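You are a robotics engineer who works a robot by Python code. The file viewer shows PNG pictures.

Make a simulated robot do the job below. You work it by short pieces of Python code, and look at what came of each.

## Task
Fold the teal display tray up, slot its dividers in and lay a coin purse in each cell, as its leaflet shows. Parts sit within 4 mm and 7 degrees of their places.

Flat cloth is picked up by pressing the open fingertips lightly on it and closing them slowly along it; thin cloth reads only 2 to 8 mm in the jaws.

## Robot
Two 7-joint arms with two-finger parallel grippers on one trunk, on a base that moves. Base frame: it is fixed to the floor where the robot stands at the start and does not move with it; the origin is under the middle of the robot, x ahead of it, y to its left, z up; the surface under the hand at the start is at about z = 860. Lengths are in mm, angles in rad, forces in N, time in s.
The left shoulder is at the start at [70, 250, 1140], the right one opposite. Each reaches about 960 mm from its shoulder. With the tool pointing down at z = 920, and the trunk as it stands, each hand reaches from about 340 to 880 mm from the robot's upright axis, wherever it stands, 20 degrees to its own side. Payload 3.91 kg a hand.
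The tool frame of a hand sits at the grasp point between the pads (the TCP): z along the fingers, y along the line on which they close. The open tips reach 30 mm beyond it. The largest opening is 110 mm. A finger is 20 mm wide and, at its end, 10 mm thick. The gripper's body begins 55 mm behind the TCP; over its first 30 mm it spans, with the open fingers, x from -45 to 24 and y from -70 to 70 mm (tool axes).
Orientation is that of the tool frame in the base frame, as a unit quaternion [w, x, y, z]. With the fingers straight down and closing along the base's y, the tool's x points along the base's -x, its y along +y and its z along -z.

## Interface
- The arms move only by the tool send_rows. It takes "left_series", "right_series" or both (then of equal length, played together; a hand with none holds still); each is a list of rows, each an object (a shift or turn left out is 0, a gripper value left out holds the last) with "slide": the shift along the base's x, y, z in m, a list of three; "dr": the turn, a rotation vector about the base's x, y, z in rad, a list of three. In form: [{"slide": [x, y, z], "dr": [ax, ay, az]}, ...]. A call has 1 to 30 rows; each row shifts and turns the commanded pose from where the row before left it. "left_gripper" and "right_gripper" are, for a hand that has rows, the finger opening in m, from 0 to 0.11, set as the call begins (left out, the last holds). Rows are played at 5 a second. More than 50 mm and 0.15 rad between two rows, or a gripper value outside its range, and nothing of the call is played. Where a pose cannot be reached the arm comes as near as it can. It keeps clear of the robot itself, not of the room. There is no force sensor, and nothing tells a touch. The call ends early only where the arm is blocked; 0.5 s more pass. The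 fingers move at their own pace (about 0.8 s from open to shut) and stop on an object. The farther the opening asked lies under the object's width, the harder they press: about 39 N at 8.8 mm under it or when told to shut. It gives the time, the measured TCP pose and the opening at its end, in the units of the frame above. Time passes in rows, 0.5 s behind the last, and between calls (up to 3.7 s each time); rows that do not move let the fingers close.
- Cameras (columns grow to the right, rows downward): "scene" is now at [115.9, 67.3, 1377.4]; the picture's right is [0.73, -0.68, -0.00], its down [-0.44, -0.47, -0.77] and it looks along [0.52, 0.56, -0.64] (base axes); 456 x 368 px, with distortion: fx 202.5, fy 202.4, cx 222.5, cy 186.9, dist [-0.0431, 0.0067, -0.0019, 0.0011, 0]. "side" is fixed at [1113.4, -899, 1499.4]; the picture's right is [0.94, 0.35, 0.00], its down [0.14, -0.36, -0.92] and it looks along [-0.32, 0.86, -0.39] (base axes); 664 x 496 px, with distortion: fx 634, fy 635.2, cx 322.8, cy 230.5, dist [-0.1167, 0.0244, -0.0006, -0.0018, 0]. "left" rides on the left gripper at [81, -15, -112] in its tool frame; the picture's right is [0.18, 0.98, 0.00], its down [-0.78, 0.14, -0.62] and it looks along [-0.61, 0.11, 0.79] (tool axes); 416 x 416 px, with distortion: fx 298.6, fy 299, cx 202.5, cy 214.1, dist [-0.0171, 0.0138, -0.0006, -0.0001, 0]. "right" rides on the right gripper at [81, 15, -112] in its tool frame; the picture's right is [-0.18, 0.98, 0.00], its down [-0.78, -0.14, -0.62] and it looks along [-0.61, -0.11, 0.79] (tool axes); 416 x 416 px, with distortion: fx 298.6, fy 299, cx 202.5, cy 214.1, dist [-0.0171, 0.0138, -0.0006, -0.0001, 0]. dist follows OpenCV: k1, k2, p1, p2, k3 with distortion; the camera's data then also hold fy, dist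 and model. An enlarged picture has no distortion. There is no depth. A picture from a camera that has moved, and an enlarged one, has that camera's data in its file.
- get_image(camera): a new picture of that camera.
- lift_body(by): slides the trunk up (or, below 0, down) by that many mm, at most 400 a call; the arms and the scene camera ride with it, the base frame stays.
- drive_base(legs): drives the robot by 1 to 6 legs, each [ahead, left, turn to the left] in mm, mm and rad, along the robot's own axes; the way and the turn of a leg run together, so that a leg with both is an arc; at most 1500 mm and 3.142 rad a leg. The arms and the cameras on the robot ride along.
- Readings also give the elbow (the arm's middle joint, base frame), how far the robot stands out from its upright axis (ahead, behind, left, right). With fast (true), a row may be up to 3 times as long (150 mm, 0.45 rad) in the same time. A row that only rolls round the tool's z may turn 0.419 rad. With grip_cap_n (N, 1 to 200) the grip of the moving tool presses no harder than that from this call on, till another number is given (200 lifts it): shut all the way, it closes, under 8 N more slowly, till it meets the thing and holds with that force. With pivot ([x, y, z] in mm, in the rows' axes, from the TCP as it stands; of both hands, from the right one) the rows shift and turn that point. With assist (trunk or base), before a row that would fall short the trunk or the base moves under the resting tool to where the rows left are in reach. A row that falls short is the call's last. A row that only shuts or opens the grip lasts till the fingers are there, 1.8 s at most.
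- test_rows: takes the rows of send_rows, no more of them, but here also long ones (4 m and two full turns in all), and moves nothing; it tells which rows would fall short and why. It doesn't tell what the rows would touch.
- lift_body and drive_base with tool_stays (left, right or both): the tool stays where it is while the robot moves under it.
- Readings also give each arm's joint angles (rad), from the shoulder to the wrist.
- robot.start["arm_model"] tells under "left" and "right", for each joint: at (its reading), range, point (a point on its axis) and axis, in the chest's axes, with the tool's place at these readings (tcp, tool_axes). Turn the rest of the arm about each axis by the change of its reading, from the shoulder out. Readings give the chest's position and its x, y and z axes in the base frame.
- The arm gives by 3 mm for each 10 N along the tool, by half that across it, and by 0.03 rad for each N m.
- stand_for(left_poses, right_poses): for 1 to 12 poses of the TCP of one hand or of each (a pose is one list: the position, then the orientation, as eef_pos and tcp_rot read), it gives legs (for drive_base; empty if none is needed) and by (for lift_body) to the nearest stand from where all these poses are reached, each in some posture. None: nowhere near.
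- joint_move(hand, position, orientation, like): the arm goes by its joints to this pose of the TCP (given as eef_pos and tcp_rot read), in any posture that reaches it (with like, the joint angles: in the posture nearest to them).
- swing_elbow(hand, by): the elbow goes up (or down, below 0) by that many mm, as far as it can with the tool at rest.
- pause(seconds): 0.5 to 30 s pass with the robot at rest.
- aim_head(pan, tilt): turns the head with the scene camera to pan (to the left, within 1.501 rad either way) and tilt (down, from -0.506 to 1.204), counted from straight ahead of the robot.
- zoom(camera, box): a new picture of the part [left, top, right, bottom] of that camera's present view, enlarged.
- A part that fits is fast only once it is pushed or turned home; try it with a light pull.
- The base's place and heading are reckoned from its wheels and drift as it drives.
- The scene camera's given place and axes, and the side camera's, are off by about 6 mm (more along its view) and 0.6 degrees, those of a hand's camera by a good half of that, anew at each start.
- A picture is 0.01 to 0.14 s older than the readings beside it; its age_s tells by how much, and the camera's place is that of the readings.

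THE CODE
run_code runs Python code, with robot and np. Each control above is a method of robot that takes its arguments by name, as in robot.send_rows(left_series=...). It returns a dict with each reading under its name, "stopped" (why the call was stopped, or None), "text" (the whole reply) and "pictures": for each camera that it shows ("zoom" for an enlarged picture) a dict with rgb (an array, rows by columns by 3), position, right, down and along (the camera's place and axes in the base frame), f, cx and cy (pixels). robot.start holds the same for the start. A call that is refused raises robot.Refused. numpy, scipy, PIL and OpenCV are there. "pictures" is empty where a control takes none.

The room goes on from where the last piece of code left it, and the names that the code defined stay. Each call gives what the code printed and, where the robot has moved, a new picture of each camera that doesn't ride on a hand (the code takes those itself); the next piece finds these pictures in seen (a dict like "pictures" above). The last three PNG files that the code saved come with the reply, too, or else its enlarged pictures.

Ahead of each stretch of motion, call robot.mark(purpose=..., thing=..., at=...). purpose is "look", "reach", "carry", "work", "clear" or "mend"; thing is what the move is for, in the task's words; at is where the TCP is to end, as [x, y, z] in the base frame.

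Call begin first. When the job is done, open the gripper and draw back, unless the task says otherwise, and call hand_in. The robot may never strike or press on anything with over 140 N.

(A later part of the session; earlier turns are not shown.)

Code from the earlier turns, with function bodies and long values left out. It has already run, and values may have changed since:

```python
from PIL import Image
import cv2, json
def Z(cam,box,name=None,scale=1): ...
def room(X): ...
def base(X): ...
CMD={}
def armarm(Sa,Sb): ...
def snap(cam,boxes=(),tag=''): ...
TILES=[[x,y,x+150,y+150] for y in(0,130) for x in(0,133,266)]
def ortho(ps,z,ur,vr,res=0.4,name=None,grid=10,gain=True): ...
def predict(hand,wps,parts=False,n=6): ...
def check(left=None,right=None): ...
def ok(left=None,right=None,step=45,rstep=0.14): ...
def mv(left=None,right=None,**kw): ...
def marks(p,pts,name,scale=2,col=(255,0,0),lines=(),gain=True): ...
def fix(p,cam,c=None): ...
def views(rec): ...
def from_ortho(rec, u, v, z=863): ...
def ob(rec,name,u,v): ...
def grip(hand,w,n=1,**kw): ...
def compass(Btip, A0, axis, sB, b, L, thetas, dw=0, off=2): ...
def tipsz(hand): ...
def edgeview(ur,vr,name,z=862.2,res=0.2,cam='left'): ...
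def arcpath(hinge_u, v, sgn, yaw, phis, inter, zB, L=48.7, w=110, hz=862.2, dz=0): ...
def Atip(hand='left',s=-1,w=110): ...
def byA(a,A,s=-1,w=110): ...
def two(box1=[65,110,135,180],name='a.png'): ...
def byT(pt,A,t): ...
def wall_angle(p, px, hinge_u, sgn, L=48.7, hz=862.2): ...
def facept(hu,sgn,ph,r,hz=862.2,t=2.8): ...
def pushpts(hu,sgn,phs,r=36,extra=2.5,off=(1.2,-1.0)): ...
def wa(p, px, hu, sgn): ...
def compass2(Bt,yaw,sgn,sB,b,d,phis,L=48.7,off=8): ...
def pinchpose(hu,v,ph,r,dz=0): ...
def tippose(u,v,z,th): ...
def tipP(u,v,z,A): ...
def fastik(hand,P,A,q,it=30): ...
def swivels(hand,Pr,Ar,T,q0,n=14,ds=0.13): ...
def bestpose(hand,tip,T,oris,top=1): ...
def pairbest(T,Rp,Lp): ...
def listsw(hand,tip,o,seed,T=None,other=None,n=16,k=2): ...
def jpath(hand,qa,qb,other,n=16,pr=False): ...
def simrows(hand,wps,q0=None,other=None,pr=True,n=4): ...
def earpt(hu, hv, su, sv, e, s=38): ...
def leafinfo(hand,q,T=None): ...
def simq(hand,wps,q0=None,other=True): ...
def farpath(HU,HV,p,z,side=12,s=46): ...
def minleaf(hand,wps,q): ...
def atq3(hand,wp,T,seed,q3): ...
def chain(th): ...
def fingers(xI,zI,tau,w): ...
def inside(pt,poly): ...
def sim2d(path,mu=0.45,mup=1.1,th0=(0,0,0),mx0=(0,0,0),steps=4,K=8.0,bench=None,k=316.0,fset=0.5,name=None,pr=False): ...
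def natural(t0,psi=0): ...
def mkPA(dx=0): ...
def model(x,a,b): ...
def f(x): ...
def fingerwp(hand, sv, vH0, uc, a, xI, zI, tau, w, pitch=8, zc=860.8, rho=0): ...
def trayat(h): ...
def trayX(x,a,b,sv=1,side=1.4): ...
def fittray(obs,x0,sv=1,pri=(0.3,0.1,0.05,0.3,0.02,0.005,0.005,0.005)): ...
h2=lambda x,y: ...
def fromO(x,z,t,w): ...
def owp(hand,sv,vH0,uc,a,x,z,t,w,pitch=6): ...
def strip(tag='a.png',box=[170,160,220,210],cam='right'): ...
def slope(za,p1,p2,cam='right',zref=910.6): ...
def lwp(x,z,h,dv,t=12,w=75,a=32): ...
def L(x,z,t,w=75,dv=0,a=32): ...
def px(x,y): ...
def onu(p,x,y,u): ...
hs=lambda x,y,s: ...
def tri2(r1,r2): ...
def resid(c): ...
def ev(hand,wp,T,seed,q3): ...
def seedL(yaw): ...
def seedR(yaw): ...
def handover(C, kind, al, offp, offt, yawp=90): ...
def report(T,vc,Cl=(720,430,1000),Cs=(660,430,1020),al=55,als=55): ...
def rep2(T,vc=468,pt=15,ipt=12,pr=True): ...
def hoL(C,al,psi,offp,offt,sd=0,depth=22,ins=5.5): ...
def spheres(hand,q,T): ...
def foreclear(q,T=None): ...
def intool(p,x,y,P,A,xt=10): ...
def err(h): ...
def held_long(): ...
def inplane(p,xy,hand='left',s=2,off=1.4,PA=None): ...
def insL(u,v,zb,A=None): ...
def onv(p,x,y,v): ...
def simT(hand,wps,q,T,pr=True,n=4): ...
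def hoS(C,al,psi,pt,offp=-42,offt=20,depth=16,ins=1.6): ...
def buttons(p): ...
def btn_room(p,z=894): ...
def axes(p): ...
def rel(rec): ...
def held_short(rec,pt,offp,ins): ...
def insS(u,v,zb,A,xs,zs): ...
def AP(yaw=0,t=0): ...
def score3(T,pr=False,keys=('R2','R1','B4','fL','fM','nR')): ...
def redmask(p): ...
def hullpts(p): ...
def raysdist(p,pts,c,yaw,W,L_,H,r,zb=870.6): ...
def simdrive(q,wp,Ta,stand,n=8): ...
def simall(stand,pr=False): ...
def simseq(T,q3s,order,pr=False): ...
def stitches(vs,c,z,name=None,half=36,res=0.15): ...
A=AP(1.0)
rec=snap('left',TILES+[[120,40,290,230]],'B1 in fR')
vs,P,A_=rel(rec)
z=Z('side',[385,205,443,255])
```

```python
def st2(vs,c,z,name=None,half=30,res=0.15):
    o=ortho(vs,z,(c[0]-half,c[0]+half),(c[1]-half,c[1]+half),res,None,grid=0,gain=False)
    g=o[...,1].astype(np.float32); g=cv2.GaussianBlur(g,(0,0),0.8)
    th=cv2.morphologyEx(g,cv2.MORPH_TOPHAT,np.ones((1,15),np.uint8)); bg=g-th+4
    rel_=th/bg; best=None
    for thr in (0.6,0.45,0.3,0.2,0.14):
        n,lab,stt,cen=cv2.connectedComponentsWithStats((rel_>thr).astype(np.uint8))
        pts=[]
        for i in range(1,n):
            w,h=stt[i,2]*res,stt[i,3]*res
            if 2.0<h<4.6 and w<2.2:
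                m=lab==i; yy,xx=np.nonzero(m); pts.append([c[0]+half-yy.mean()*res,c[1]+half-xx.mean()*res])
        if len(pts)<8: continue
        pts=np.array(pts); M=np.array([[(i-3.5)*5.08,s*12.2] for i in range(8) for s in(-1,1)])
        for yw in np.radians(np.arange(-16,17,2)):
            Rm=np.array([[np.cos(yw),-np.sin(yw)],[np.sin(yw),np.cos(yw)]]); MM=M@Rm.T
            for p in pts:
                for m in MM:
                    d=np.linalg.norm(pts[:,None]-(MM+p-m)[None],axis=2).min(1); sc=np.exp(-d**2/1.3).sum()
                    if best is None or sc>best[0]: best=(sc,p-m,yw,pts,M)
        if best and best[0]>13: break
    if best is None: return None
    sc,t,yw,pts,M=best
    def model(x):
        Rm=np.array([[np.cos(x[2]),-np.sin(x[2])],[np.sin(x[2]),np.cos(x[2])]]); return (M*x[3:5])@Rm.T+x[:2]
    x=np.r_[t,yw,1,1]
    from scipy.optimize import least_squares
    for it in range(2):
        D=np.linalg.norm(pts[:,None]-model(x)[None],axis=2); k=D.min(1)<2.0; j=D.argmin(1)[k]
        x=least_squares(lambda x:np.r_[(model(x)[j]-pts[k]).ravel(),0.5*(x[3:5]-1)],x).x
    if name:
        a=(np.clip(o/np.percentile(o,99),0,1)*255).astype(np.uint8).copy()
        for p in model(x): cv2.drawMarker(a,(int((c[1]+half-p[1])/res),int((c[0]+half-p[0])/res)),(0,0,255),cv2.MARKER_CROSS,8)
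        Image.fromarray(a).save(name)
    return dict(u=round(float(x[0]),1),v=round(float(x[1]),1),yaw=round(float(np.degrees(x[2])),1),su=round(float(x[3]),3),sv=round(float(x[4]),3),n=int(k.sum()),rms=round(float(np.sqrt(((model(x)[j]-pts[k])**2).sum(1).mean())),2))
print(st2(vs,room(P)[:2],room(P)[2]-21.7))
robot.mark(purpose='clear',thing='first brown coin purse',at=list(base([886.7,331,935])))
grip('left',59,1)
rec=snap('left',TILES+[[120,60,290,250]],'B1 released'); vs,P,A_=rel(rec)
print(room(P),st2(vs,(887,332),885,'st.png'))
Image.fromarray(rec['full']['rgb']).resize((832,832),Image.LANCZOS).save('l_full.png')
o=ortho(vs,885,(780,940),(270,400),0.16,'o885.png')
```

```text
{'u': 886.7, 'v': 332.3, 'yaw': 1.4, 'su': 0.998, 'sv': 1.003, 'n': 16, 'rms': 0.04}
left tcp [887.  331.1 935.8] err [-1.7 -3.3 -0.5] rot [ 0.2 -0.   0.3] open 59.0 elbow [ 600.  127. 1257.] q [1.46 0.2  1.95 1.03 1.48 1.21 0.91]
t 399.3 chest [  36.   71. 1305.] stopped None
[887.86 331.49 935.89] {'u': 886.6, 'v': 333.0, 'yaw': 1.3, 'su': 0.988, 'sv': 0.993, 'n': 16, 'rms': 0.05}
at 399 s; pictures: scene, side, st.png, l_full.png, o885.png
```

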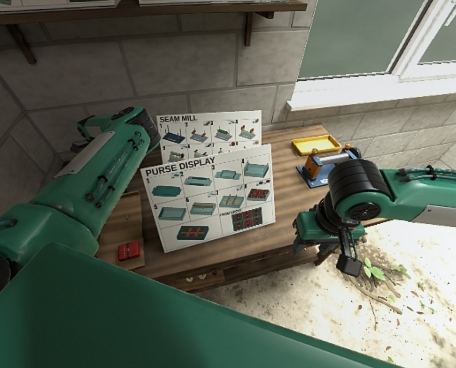

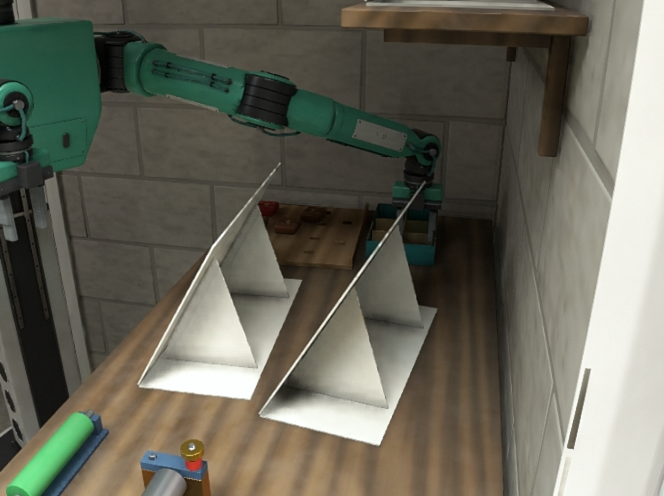

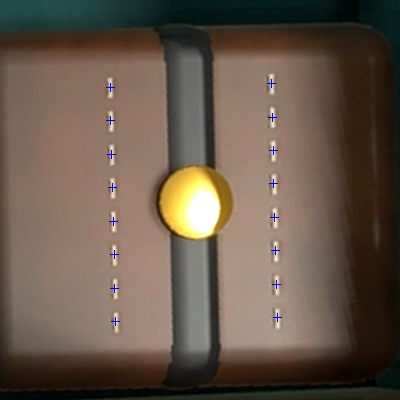

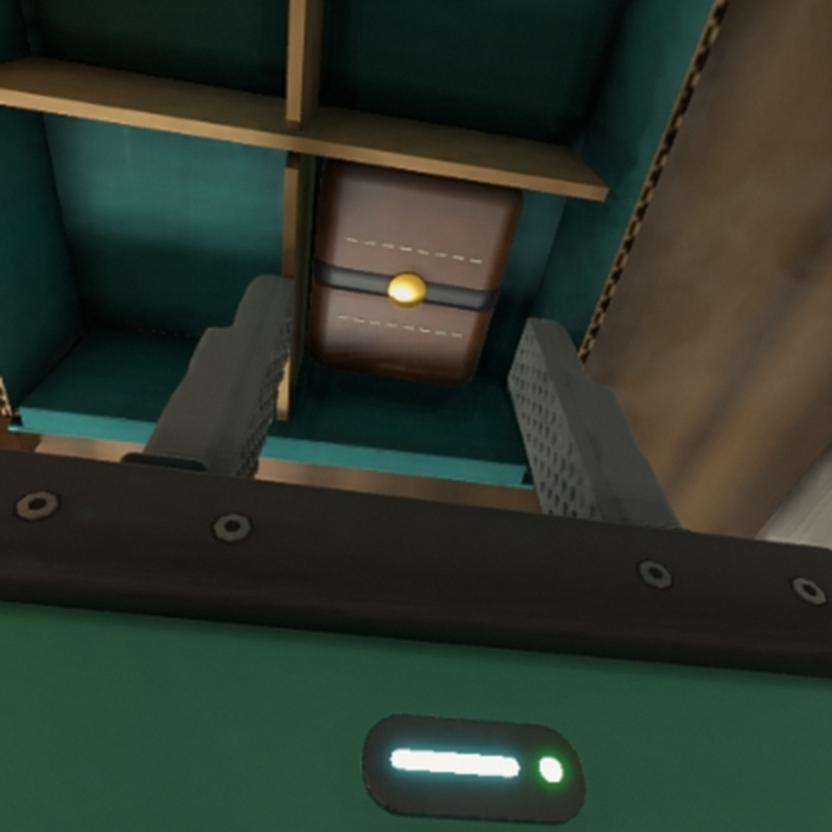

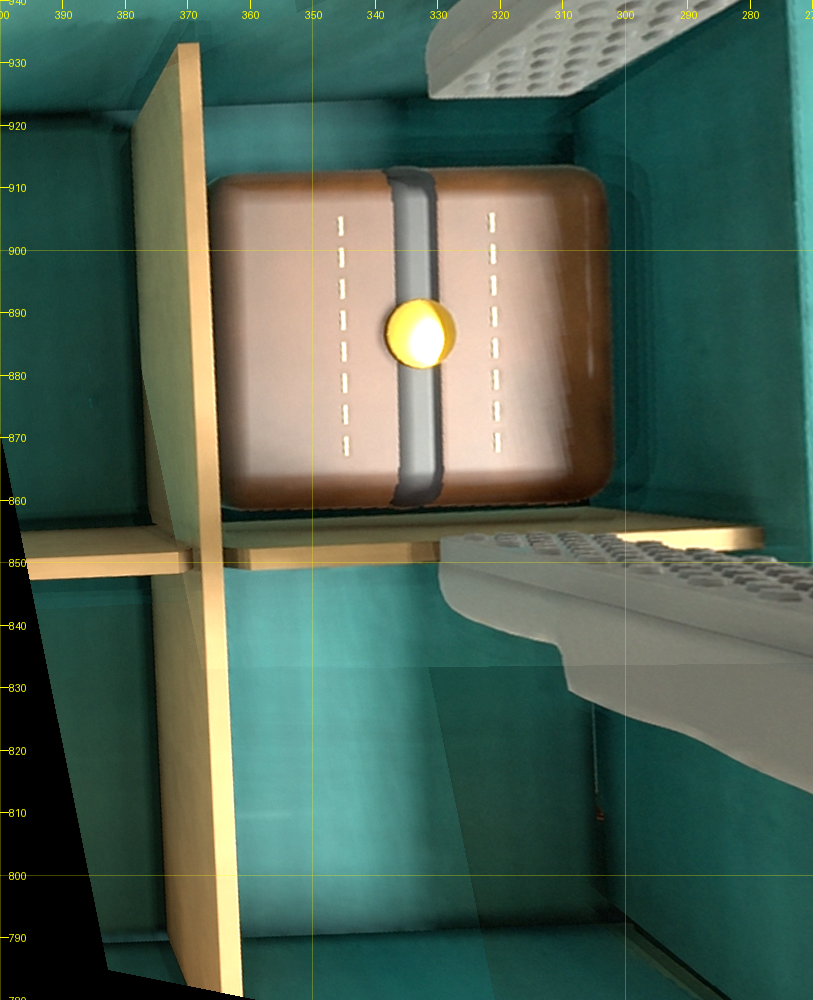

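```python
recR=rec
o=ortho(vs,902.2,(760,945),(270,410),0.18,'o902.png')
o=ortho(vs,862.2,(760,945),(270,410),0.18,'o862.png')
z=Z('side',[358,185,443,270]); Image.fromarray(z['rgb']).save('s_z.png')
print(st2(vs,(887,332),883.5))
```

```text
{'u': 886.8, 'v': 332.3, 'yaw': 1.4, 'su': 0.996, 'sv': 1.002, 'n': 16, 'rms': 0.06}
at 399 s; pictures: o902.png, o862.png, s_z.png
```

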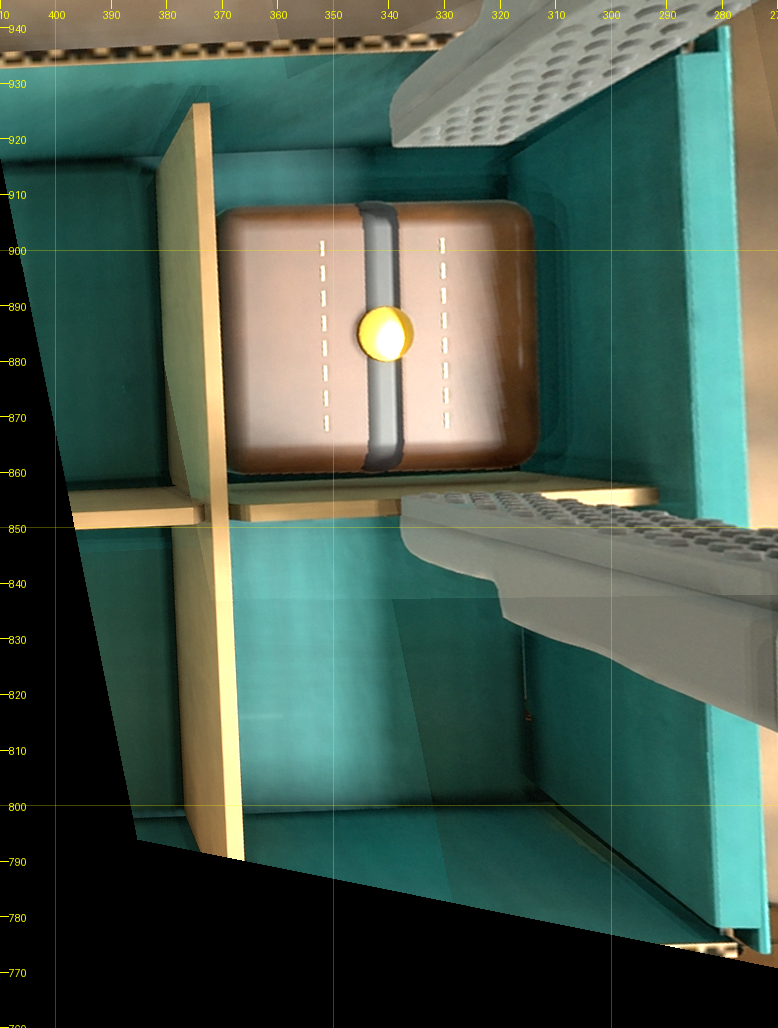

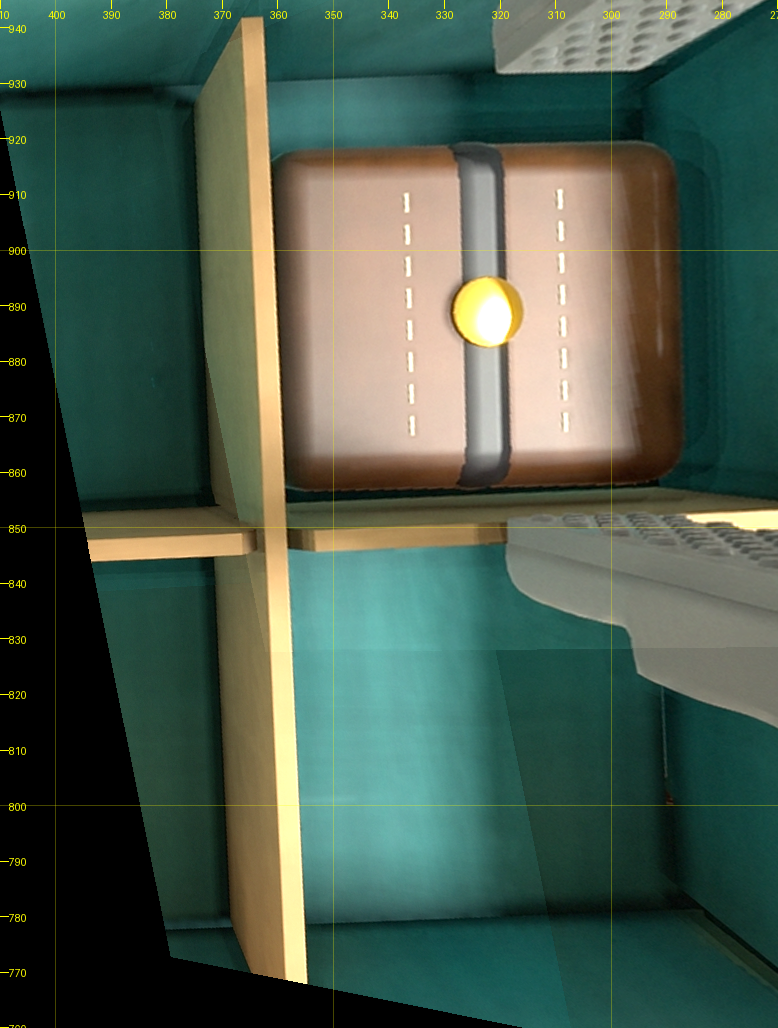

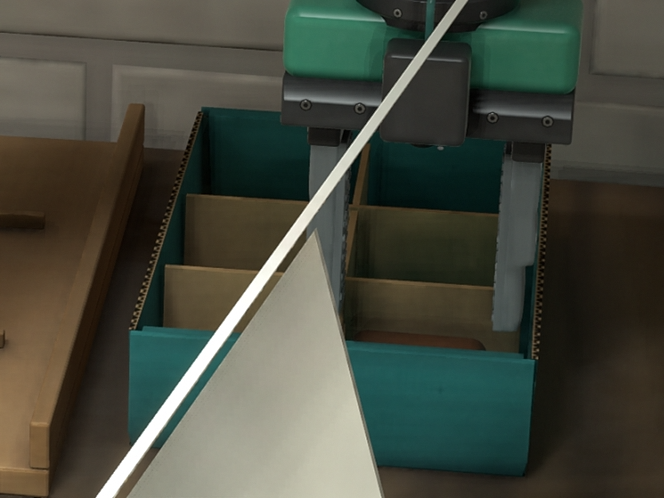

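```python
o=ortho(vs,906.5,(900,950),(270,410),0.12,'o906.png')
o=ortho(vs,860.7,(760,945),(270,410),0.18,'o862.png')
print(CMD['left'][0], room(CMD['left'][0]), err('left'))
```

```text
[831.97 457.64 936.3 ] [888.7 334.4 936.3] [-1.66 -3.33 -0.5 ]
at 399 s; pictures: o906.png, o862.png
```

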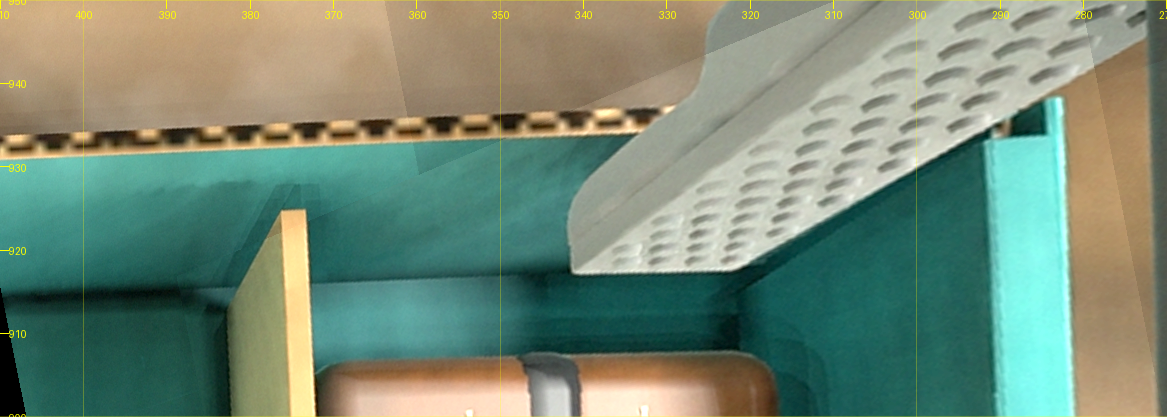

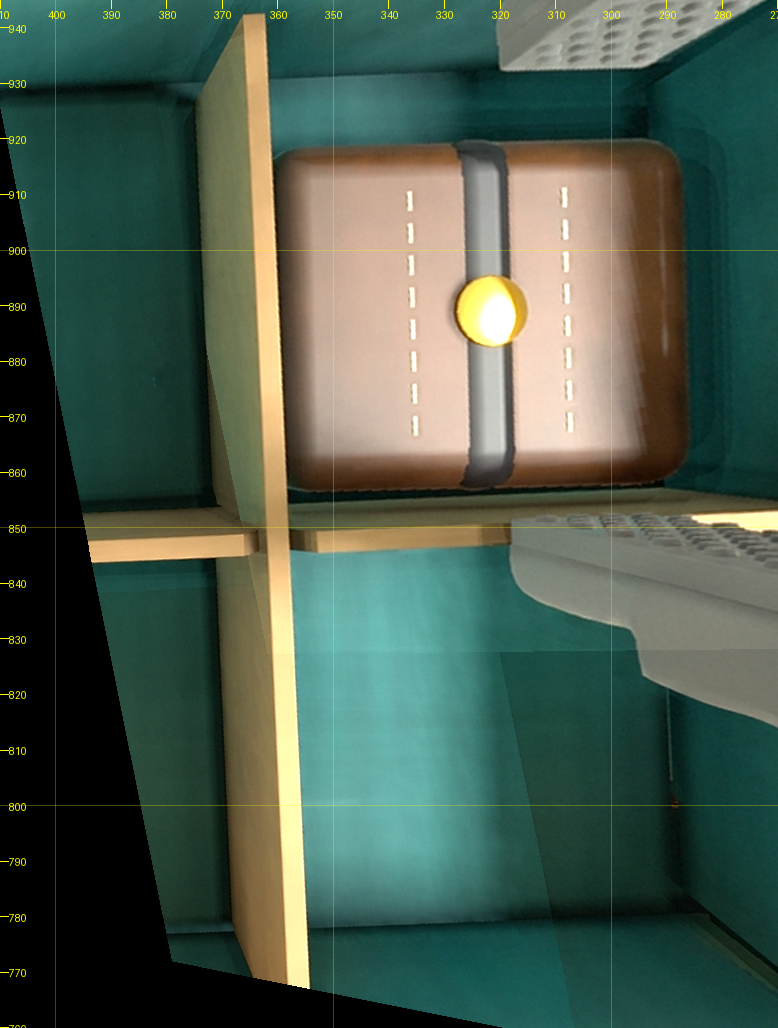

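```python
A=AP(2.0)
robot.mark(purpose='mend',thing='first brown coin purse, slide it to the centre of its cell',at=list(base([910.2,333,913])))
mv(left=[(*tipP(888.7,334.4,914,AP(1.2)),10),(*tipP(899,335,917,AP(1.6)),14),(*tipP(911.3,335.8,912.5,A),14)])
rec=snap('left',TILES+[[120,60,290,250]],'mend B1 above'); vs,P,A_=rel(rec)
print(room(P),st2(vs,(887,332),883.4))
Image.fromarray(rec['full']['rgb']).resize((832,832),Image.LANCZOS).save('l_full.png')
o=ortho(vs,906.5,(840,960),(270,410),0.14,'o906.png')
z=Z('side',[385,205,450,255]); Image.fromarray(z['rgb']).save('s_z.png')
```

```text
left tcp [910.6 333.6 942.6] err [-0.7 -2.2  0.1] rot [ 0.1  0.2 -0.1] open 59.0 elbow [ 607.  151. 1253.] q [1.45 0.26 1.93 0.91 1.46 1.24 0.99]
t 400.6 chest [  36.   71. 1305.] stopped None
[910.71 333.13 942.59] {'u': 886.4, 'v': 331.0, 'yaw': 1.4, 'su': 1.006, 'sv': 1.009, 'n': 14, 'rms': 0.07}
at 401 s; pictures: scene, side, l_full.png, o906.png, s_z.png
```

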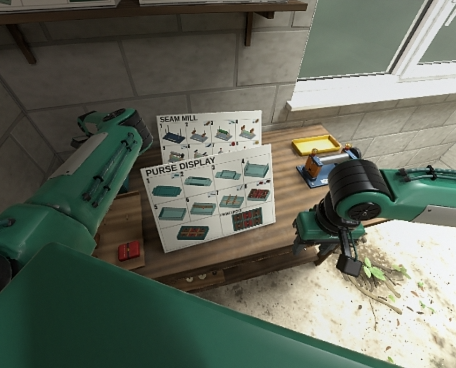

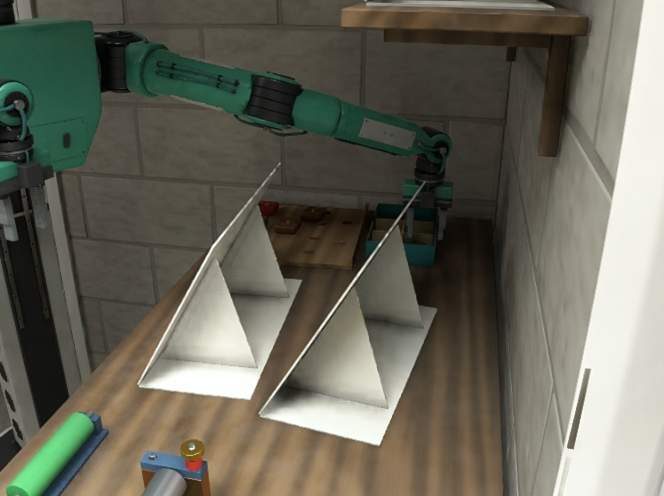

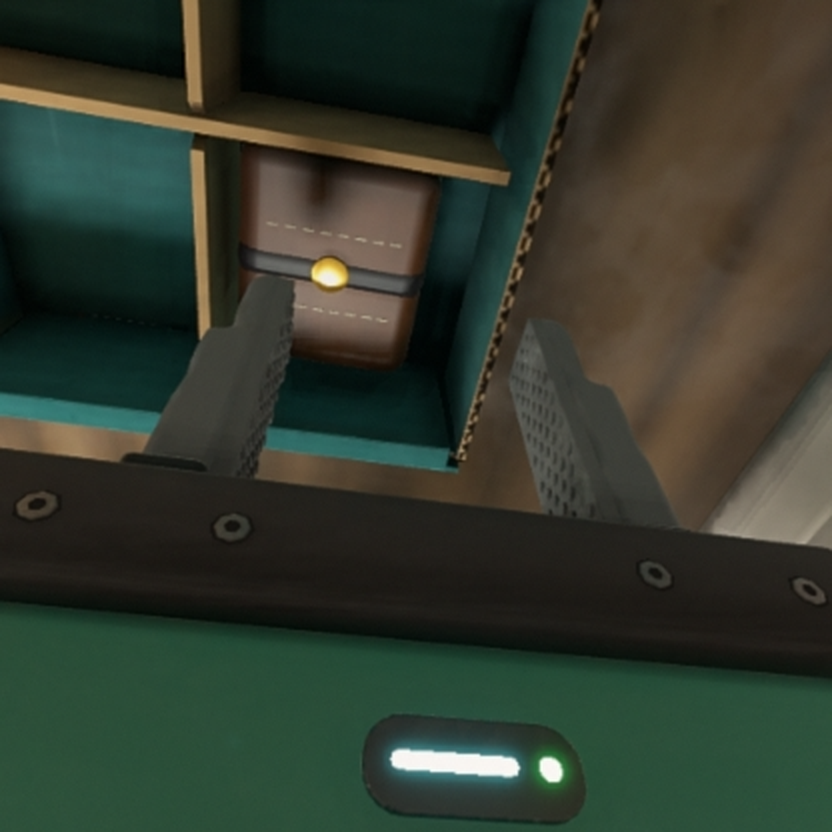

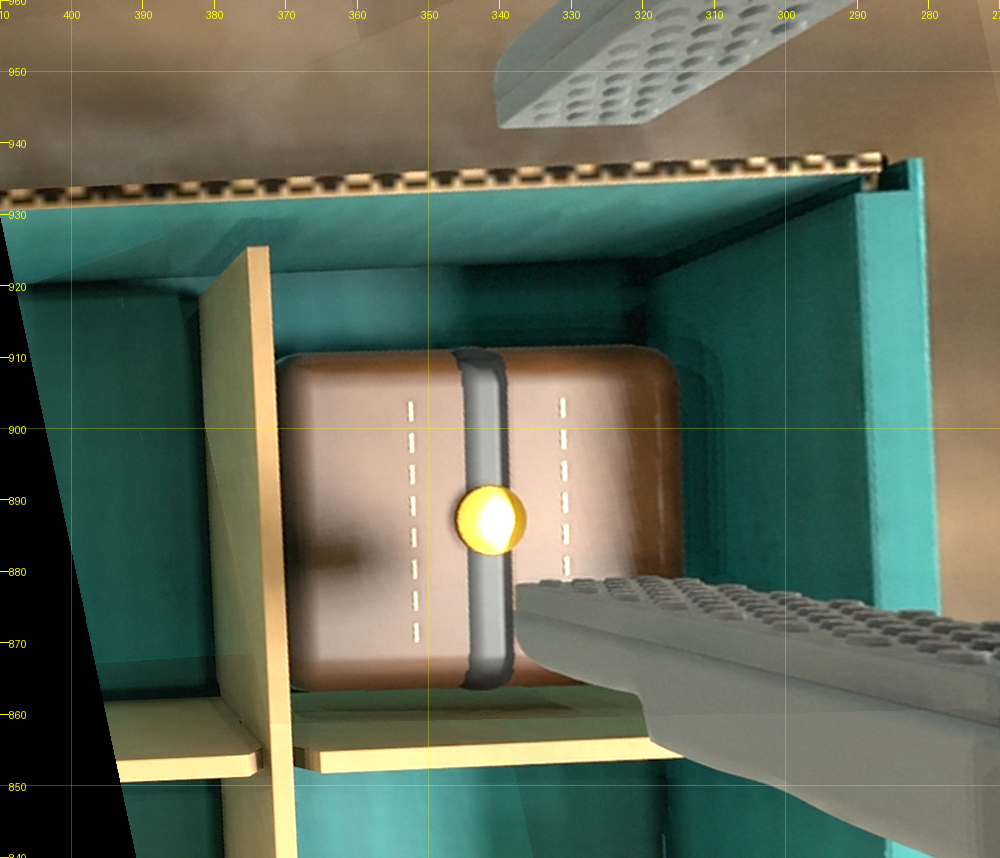

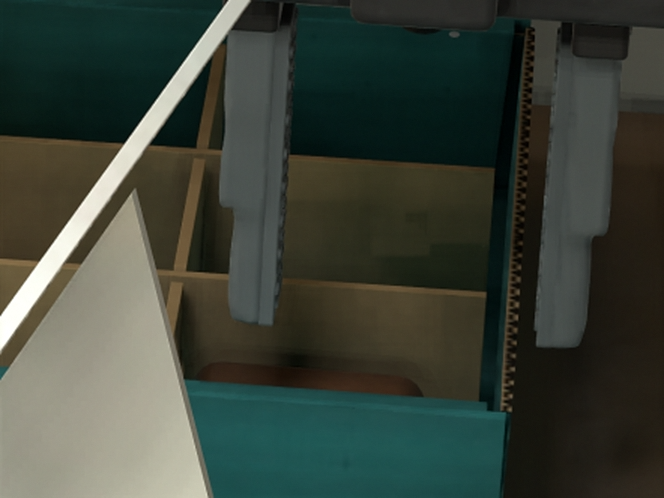

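```python
A=AP(2.0)
mv(left=[(*tipP(910.7,335.6,888,A),13),(*tipP(910.6,335.6,883.2,A),3)])
rec=snap('left',TILES+[[100,60,290,250]],'mend B1 pressed'); vs,P,A_=rel(rec)
print(room(P),st2(vs,(887,332),884))
Image.fromarray(rec['full']['rgb']).resize((832,832),Image.LANCZOS).save('l_full.png')
o=ortho(vs,906.5,(840,960),(270,410),0.14,'o906.png')
o=ortho(vs,884,(840,960),(270,410),0.14,'o884.png')
```

```text
left tcp [910.1 332.4 916. ] err [-0.5 -3.2  2.8] rot [ 0.   0.3 -0.2] open 59.0 elbow [ 604.  157. 1234.] q [1.4  0.27 1.95 0.85 1.48 1.22 1.01]
t 401.6 chest [  35.   71. 1307.] stopped None
[909.9  332.51 915.58] {'u': 886.7, 'v': 331.1, 'yaw': 1.3, 'su': 1.002, 'sv': 1.011, 'n': 14, 'rms': 0.09}
at 402 s; pictures: scene, side, l_full.png, o906.png, o884.png
```

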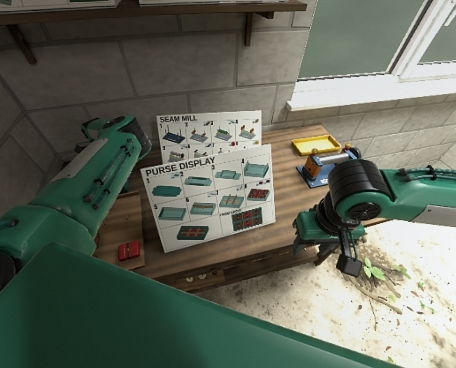

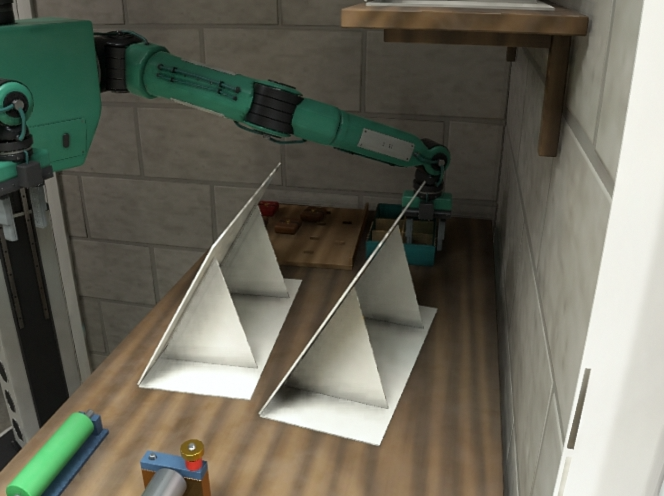

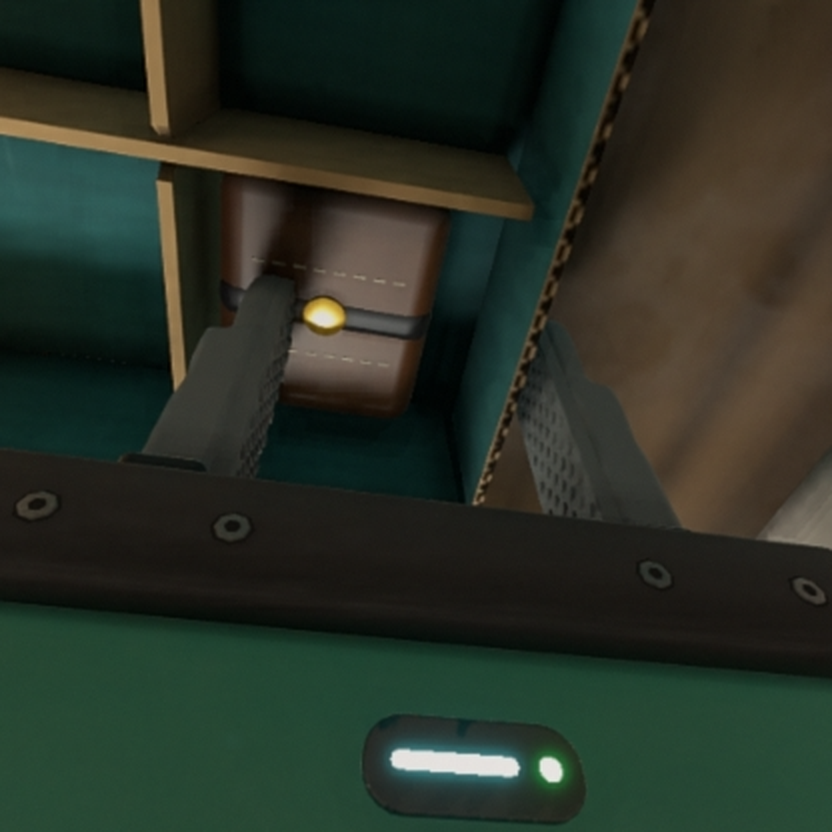

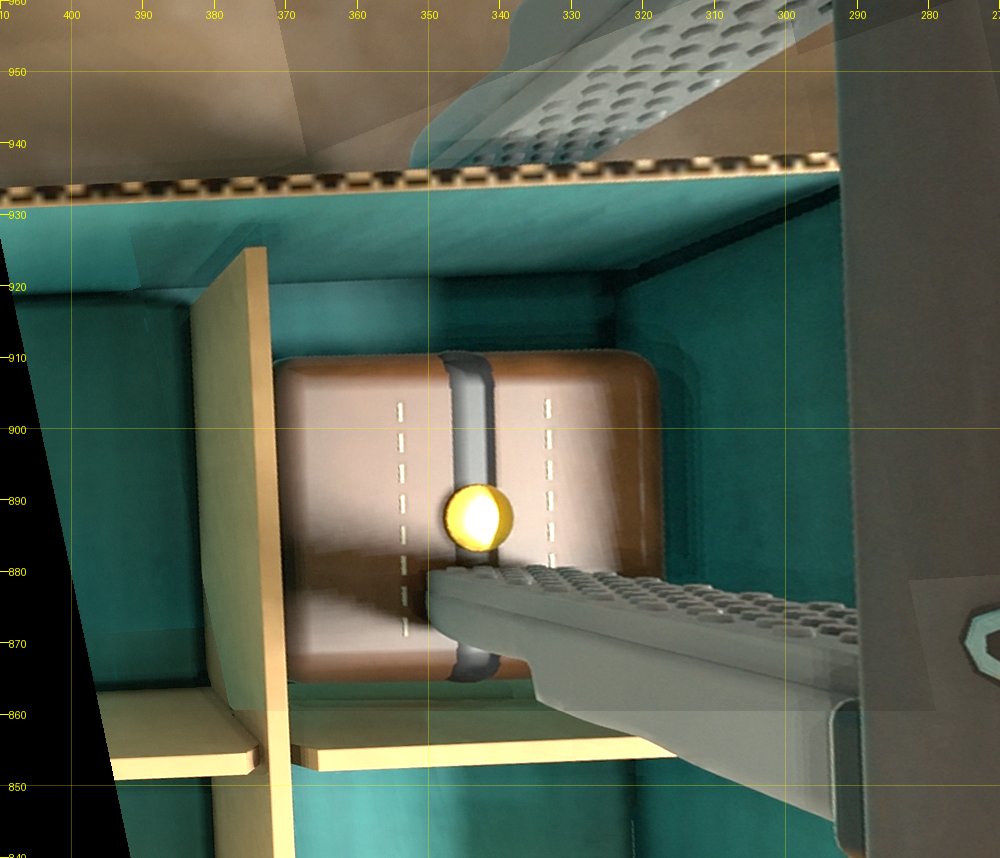

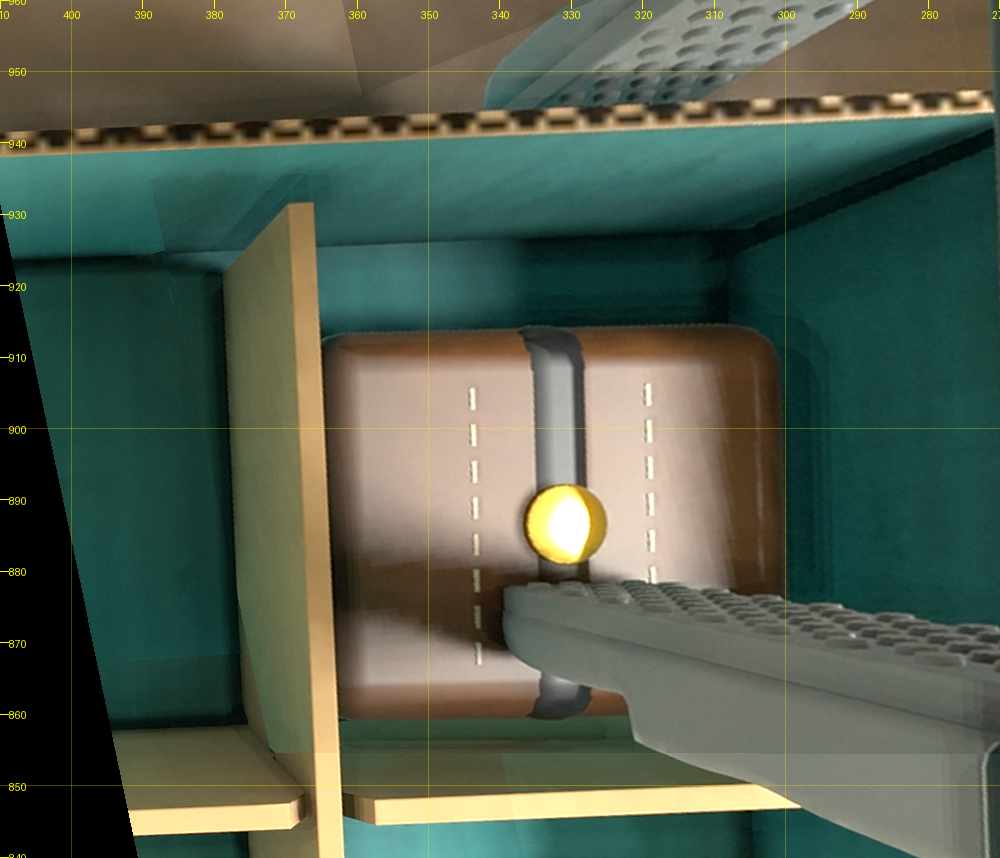

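```python
grip('left',48,1)
rec=snap('left',TILES+[[100,60,290,250]],'mend B1 drawn'); vs,P,A_=rel(rec)
print(room(P),st2(vs,(890,332),885))
Image.fromarray(rec['full']['rgb']).resize((832,832),Image.LANCZOS).save('l_full.png')
o=ortho(vs,902.2,(780,950),(270,410),0.17,'o902.png')
o=ortho(vs,862.2,(760,950),(270,410),0.18,'o862.png')
```

```text
left tcp [910.5 332.6 916.1] err [-0.1 -3.   2.9] rot [0.  0.  0.3] open 48.2 elbow [ 604.  157. 1234.] q [1.4  0.27 1.95 0.85 1.48 1.21 1.02]
t 402.2 chest [  36.   71. 1307.] stopped None
[910.33 332.77 915.86] {'u': 892.8, 'v': 331.8, 'yaw': 1.5, 'su': 0.996, 'sv': 1.004, 'n': 14, 'rms': 0.1}
at 402 s; pictures: scene, side, l_full.png, o902.png, o862.png
```

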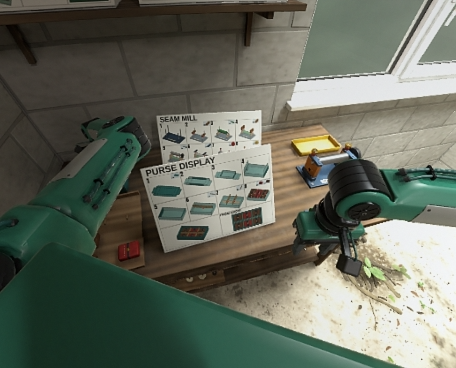

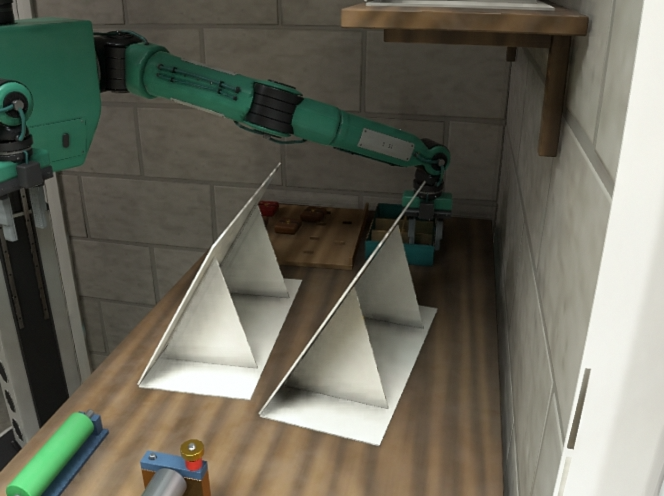

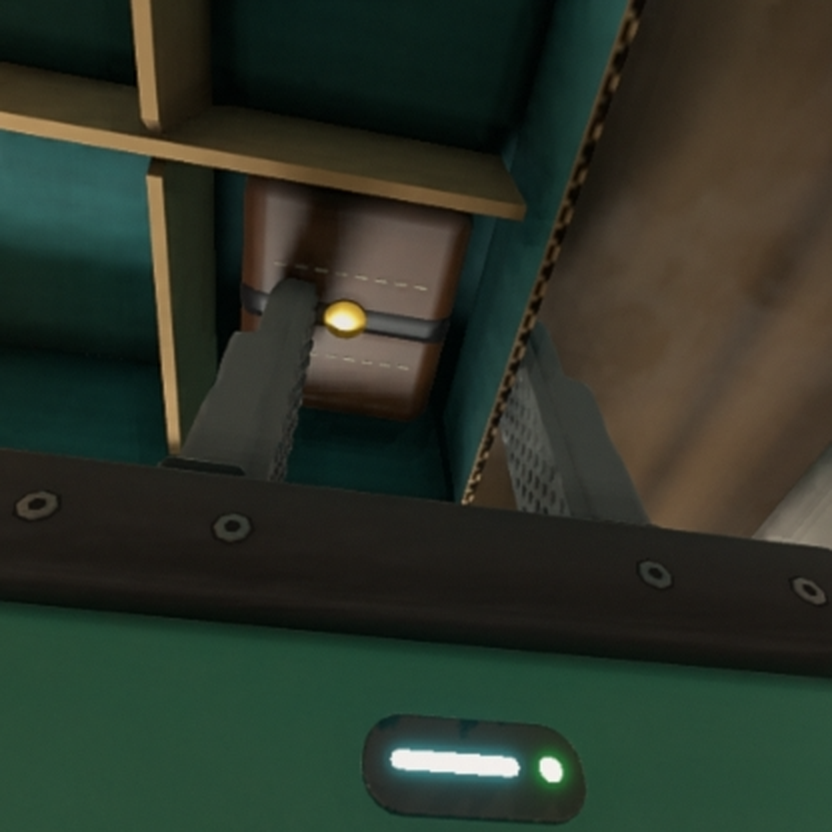

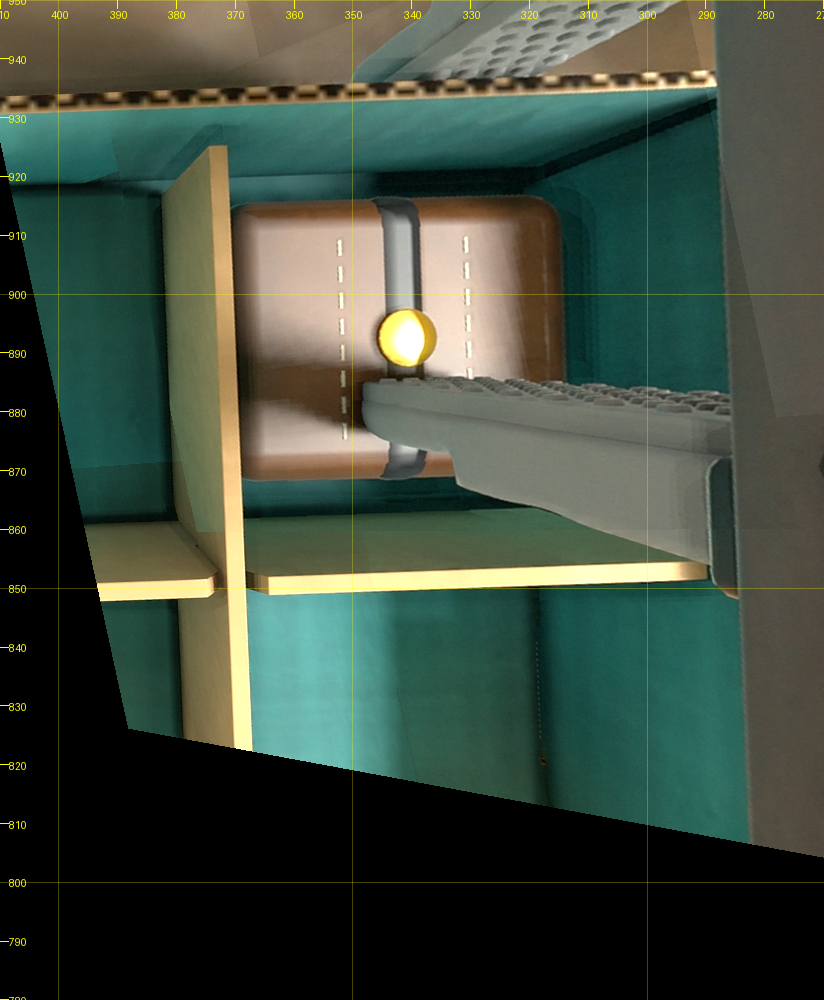

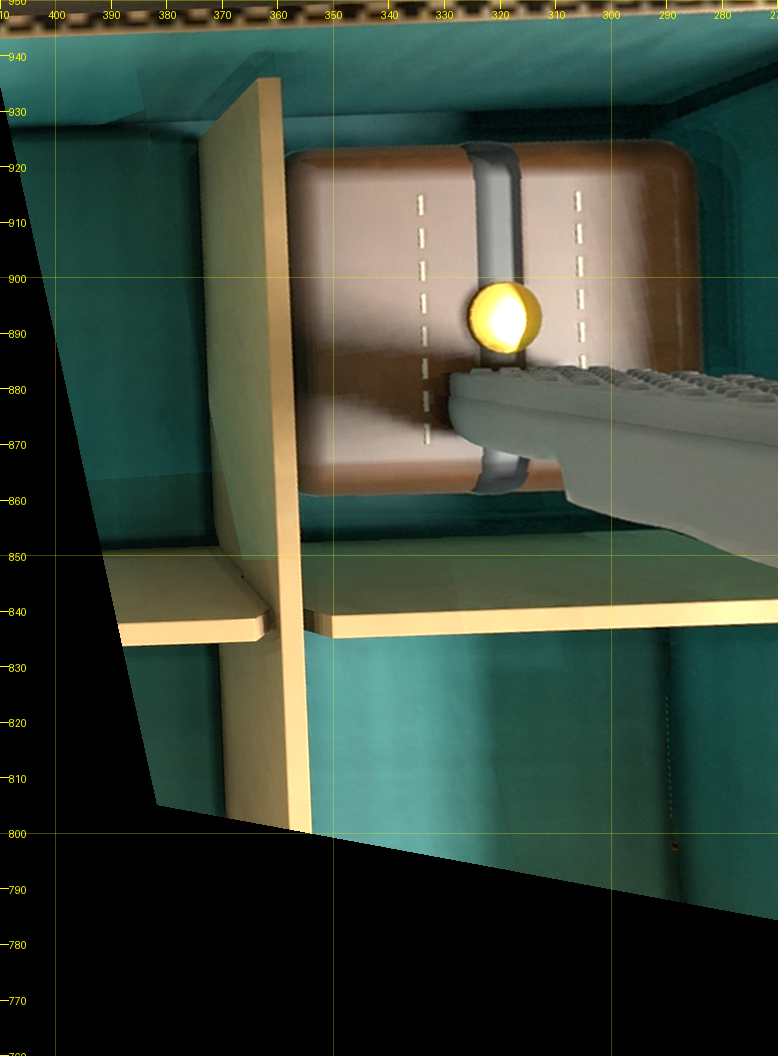

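```python
A=AP(2.0)
robot.mark(purpose='clear',thing='first brown coin purse',at=list(base([912,335,948])))
wp2=[(*tipP(860,365,935,AP(0)),45),(*tipP(680,465,932,AP(-5)),45),(*tipP(607,489,916,AP(-7)),30)]
check(left=[tipP(913,336,918,A)]+[w[:2] for w in wp2])
if mv(left=[(*tipP(910.6,335.6,889,A),6),(*tipP(913.5,335.8,897,A),9),(*tipP(913.5,336,918,A),21)]):
    rec=snap('left',TILES+[[100,60,290,250]],'B1 done'); vs,P,A_=rel(rec); recD1=rec
    print(room(P),st2(vs,(892,332),885))
    o=ortho(vs,902.2,(780,950),(270,410),0.17,'o902.png')
    robot.mark(purpose='reach',thing='second brown coin purse',at=list(base([605,486,914])))
    mv(left=wp2,lg=68)
    rec=snap('left',TILES+[[120,40,290,210]],'B2 hover'); vs,P,A_=rel(rec)
    print(room(P),st2(vs,(605,486),893.3,'st.png'))
    Image.fromarray(rec['full']['rgb']).resize((832,832),Image.LANCZOS).save('l_full.png')
```

```text
left q_end [ 1.55  0.27  2.03  1.89  1.74  1.15 -0.19] {'side': 13, 'leaf': 46}
arm-arm 297
left tcp [911.9 334.2 947.5] err [-1.6 -1.8 -0.5] rot [-0.2 -0.2  0.3] open 48.2 elbow [ 610.  150. 1255.] q [1.46 0.26 1.92 0.91 1.46 1.24 1.  ]
t 403.5 chest [  37.   70. 1306.] stopped None
[912.3  333.32 947.4 ] {'u': 890.9, 'v': 332.6, 'yaw': 1.5, 'su': 0.99, 'sv': 0.993, 'n': 13, 'rms': 0.04}
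left tcp [605.3 488.2 945.3] err [-1.7 -0.8 -0.7] rot [ 0.  -0.3 -0.1] open 68.4 elbow [ 610.  148. 1288.] q [ 1.54  0.26  2.02  1.91  1.76  1.17 -0.21]
t 406.0 chest [  36.   72. 1306.] stopped None
[605.37 487.1  945.76] {'u': 602.2, 'v': 488.3, 'yaw': -5.1, 'su': 0.995, 'sv': 0.998, 'n': 16, 'rms': 0.05}
at 406 s; pictures: scene, side, o902.png, st.png, l_full.png
```

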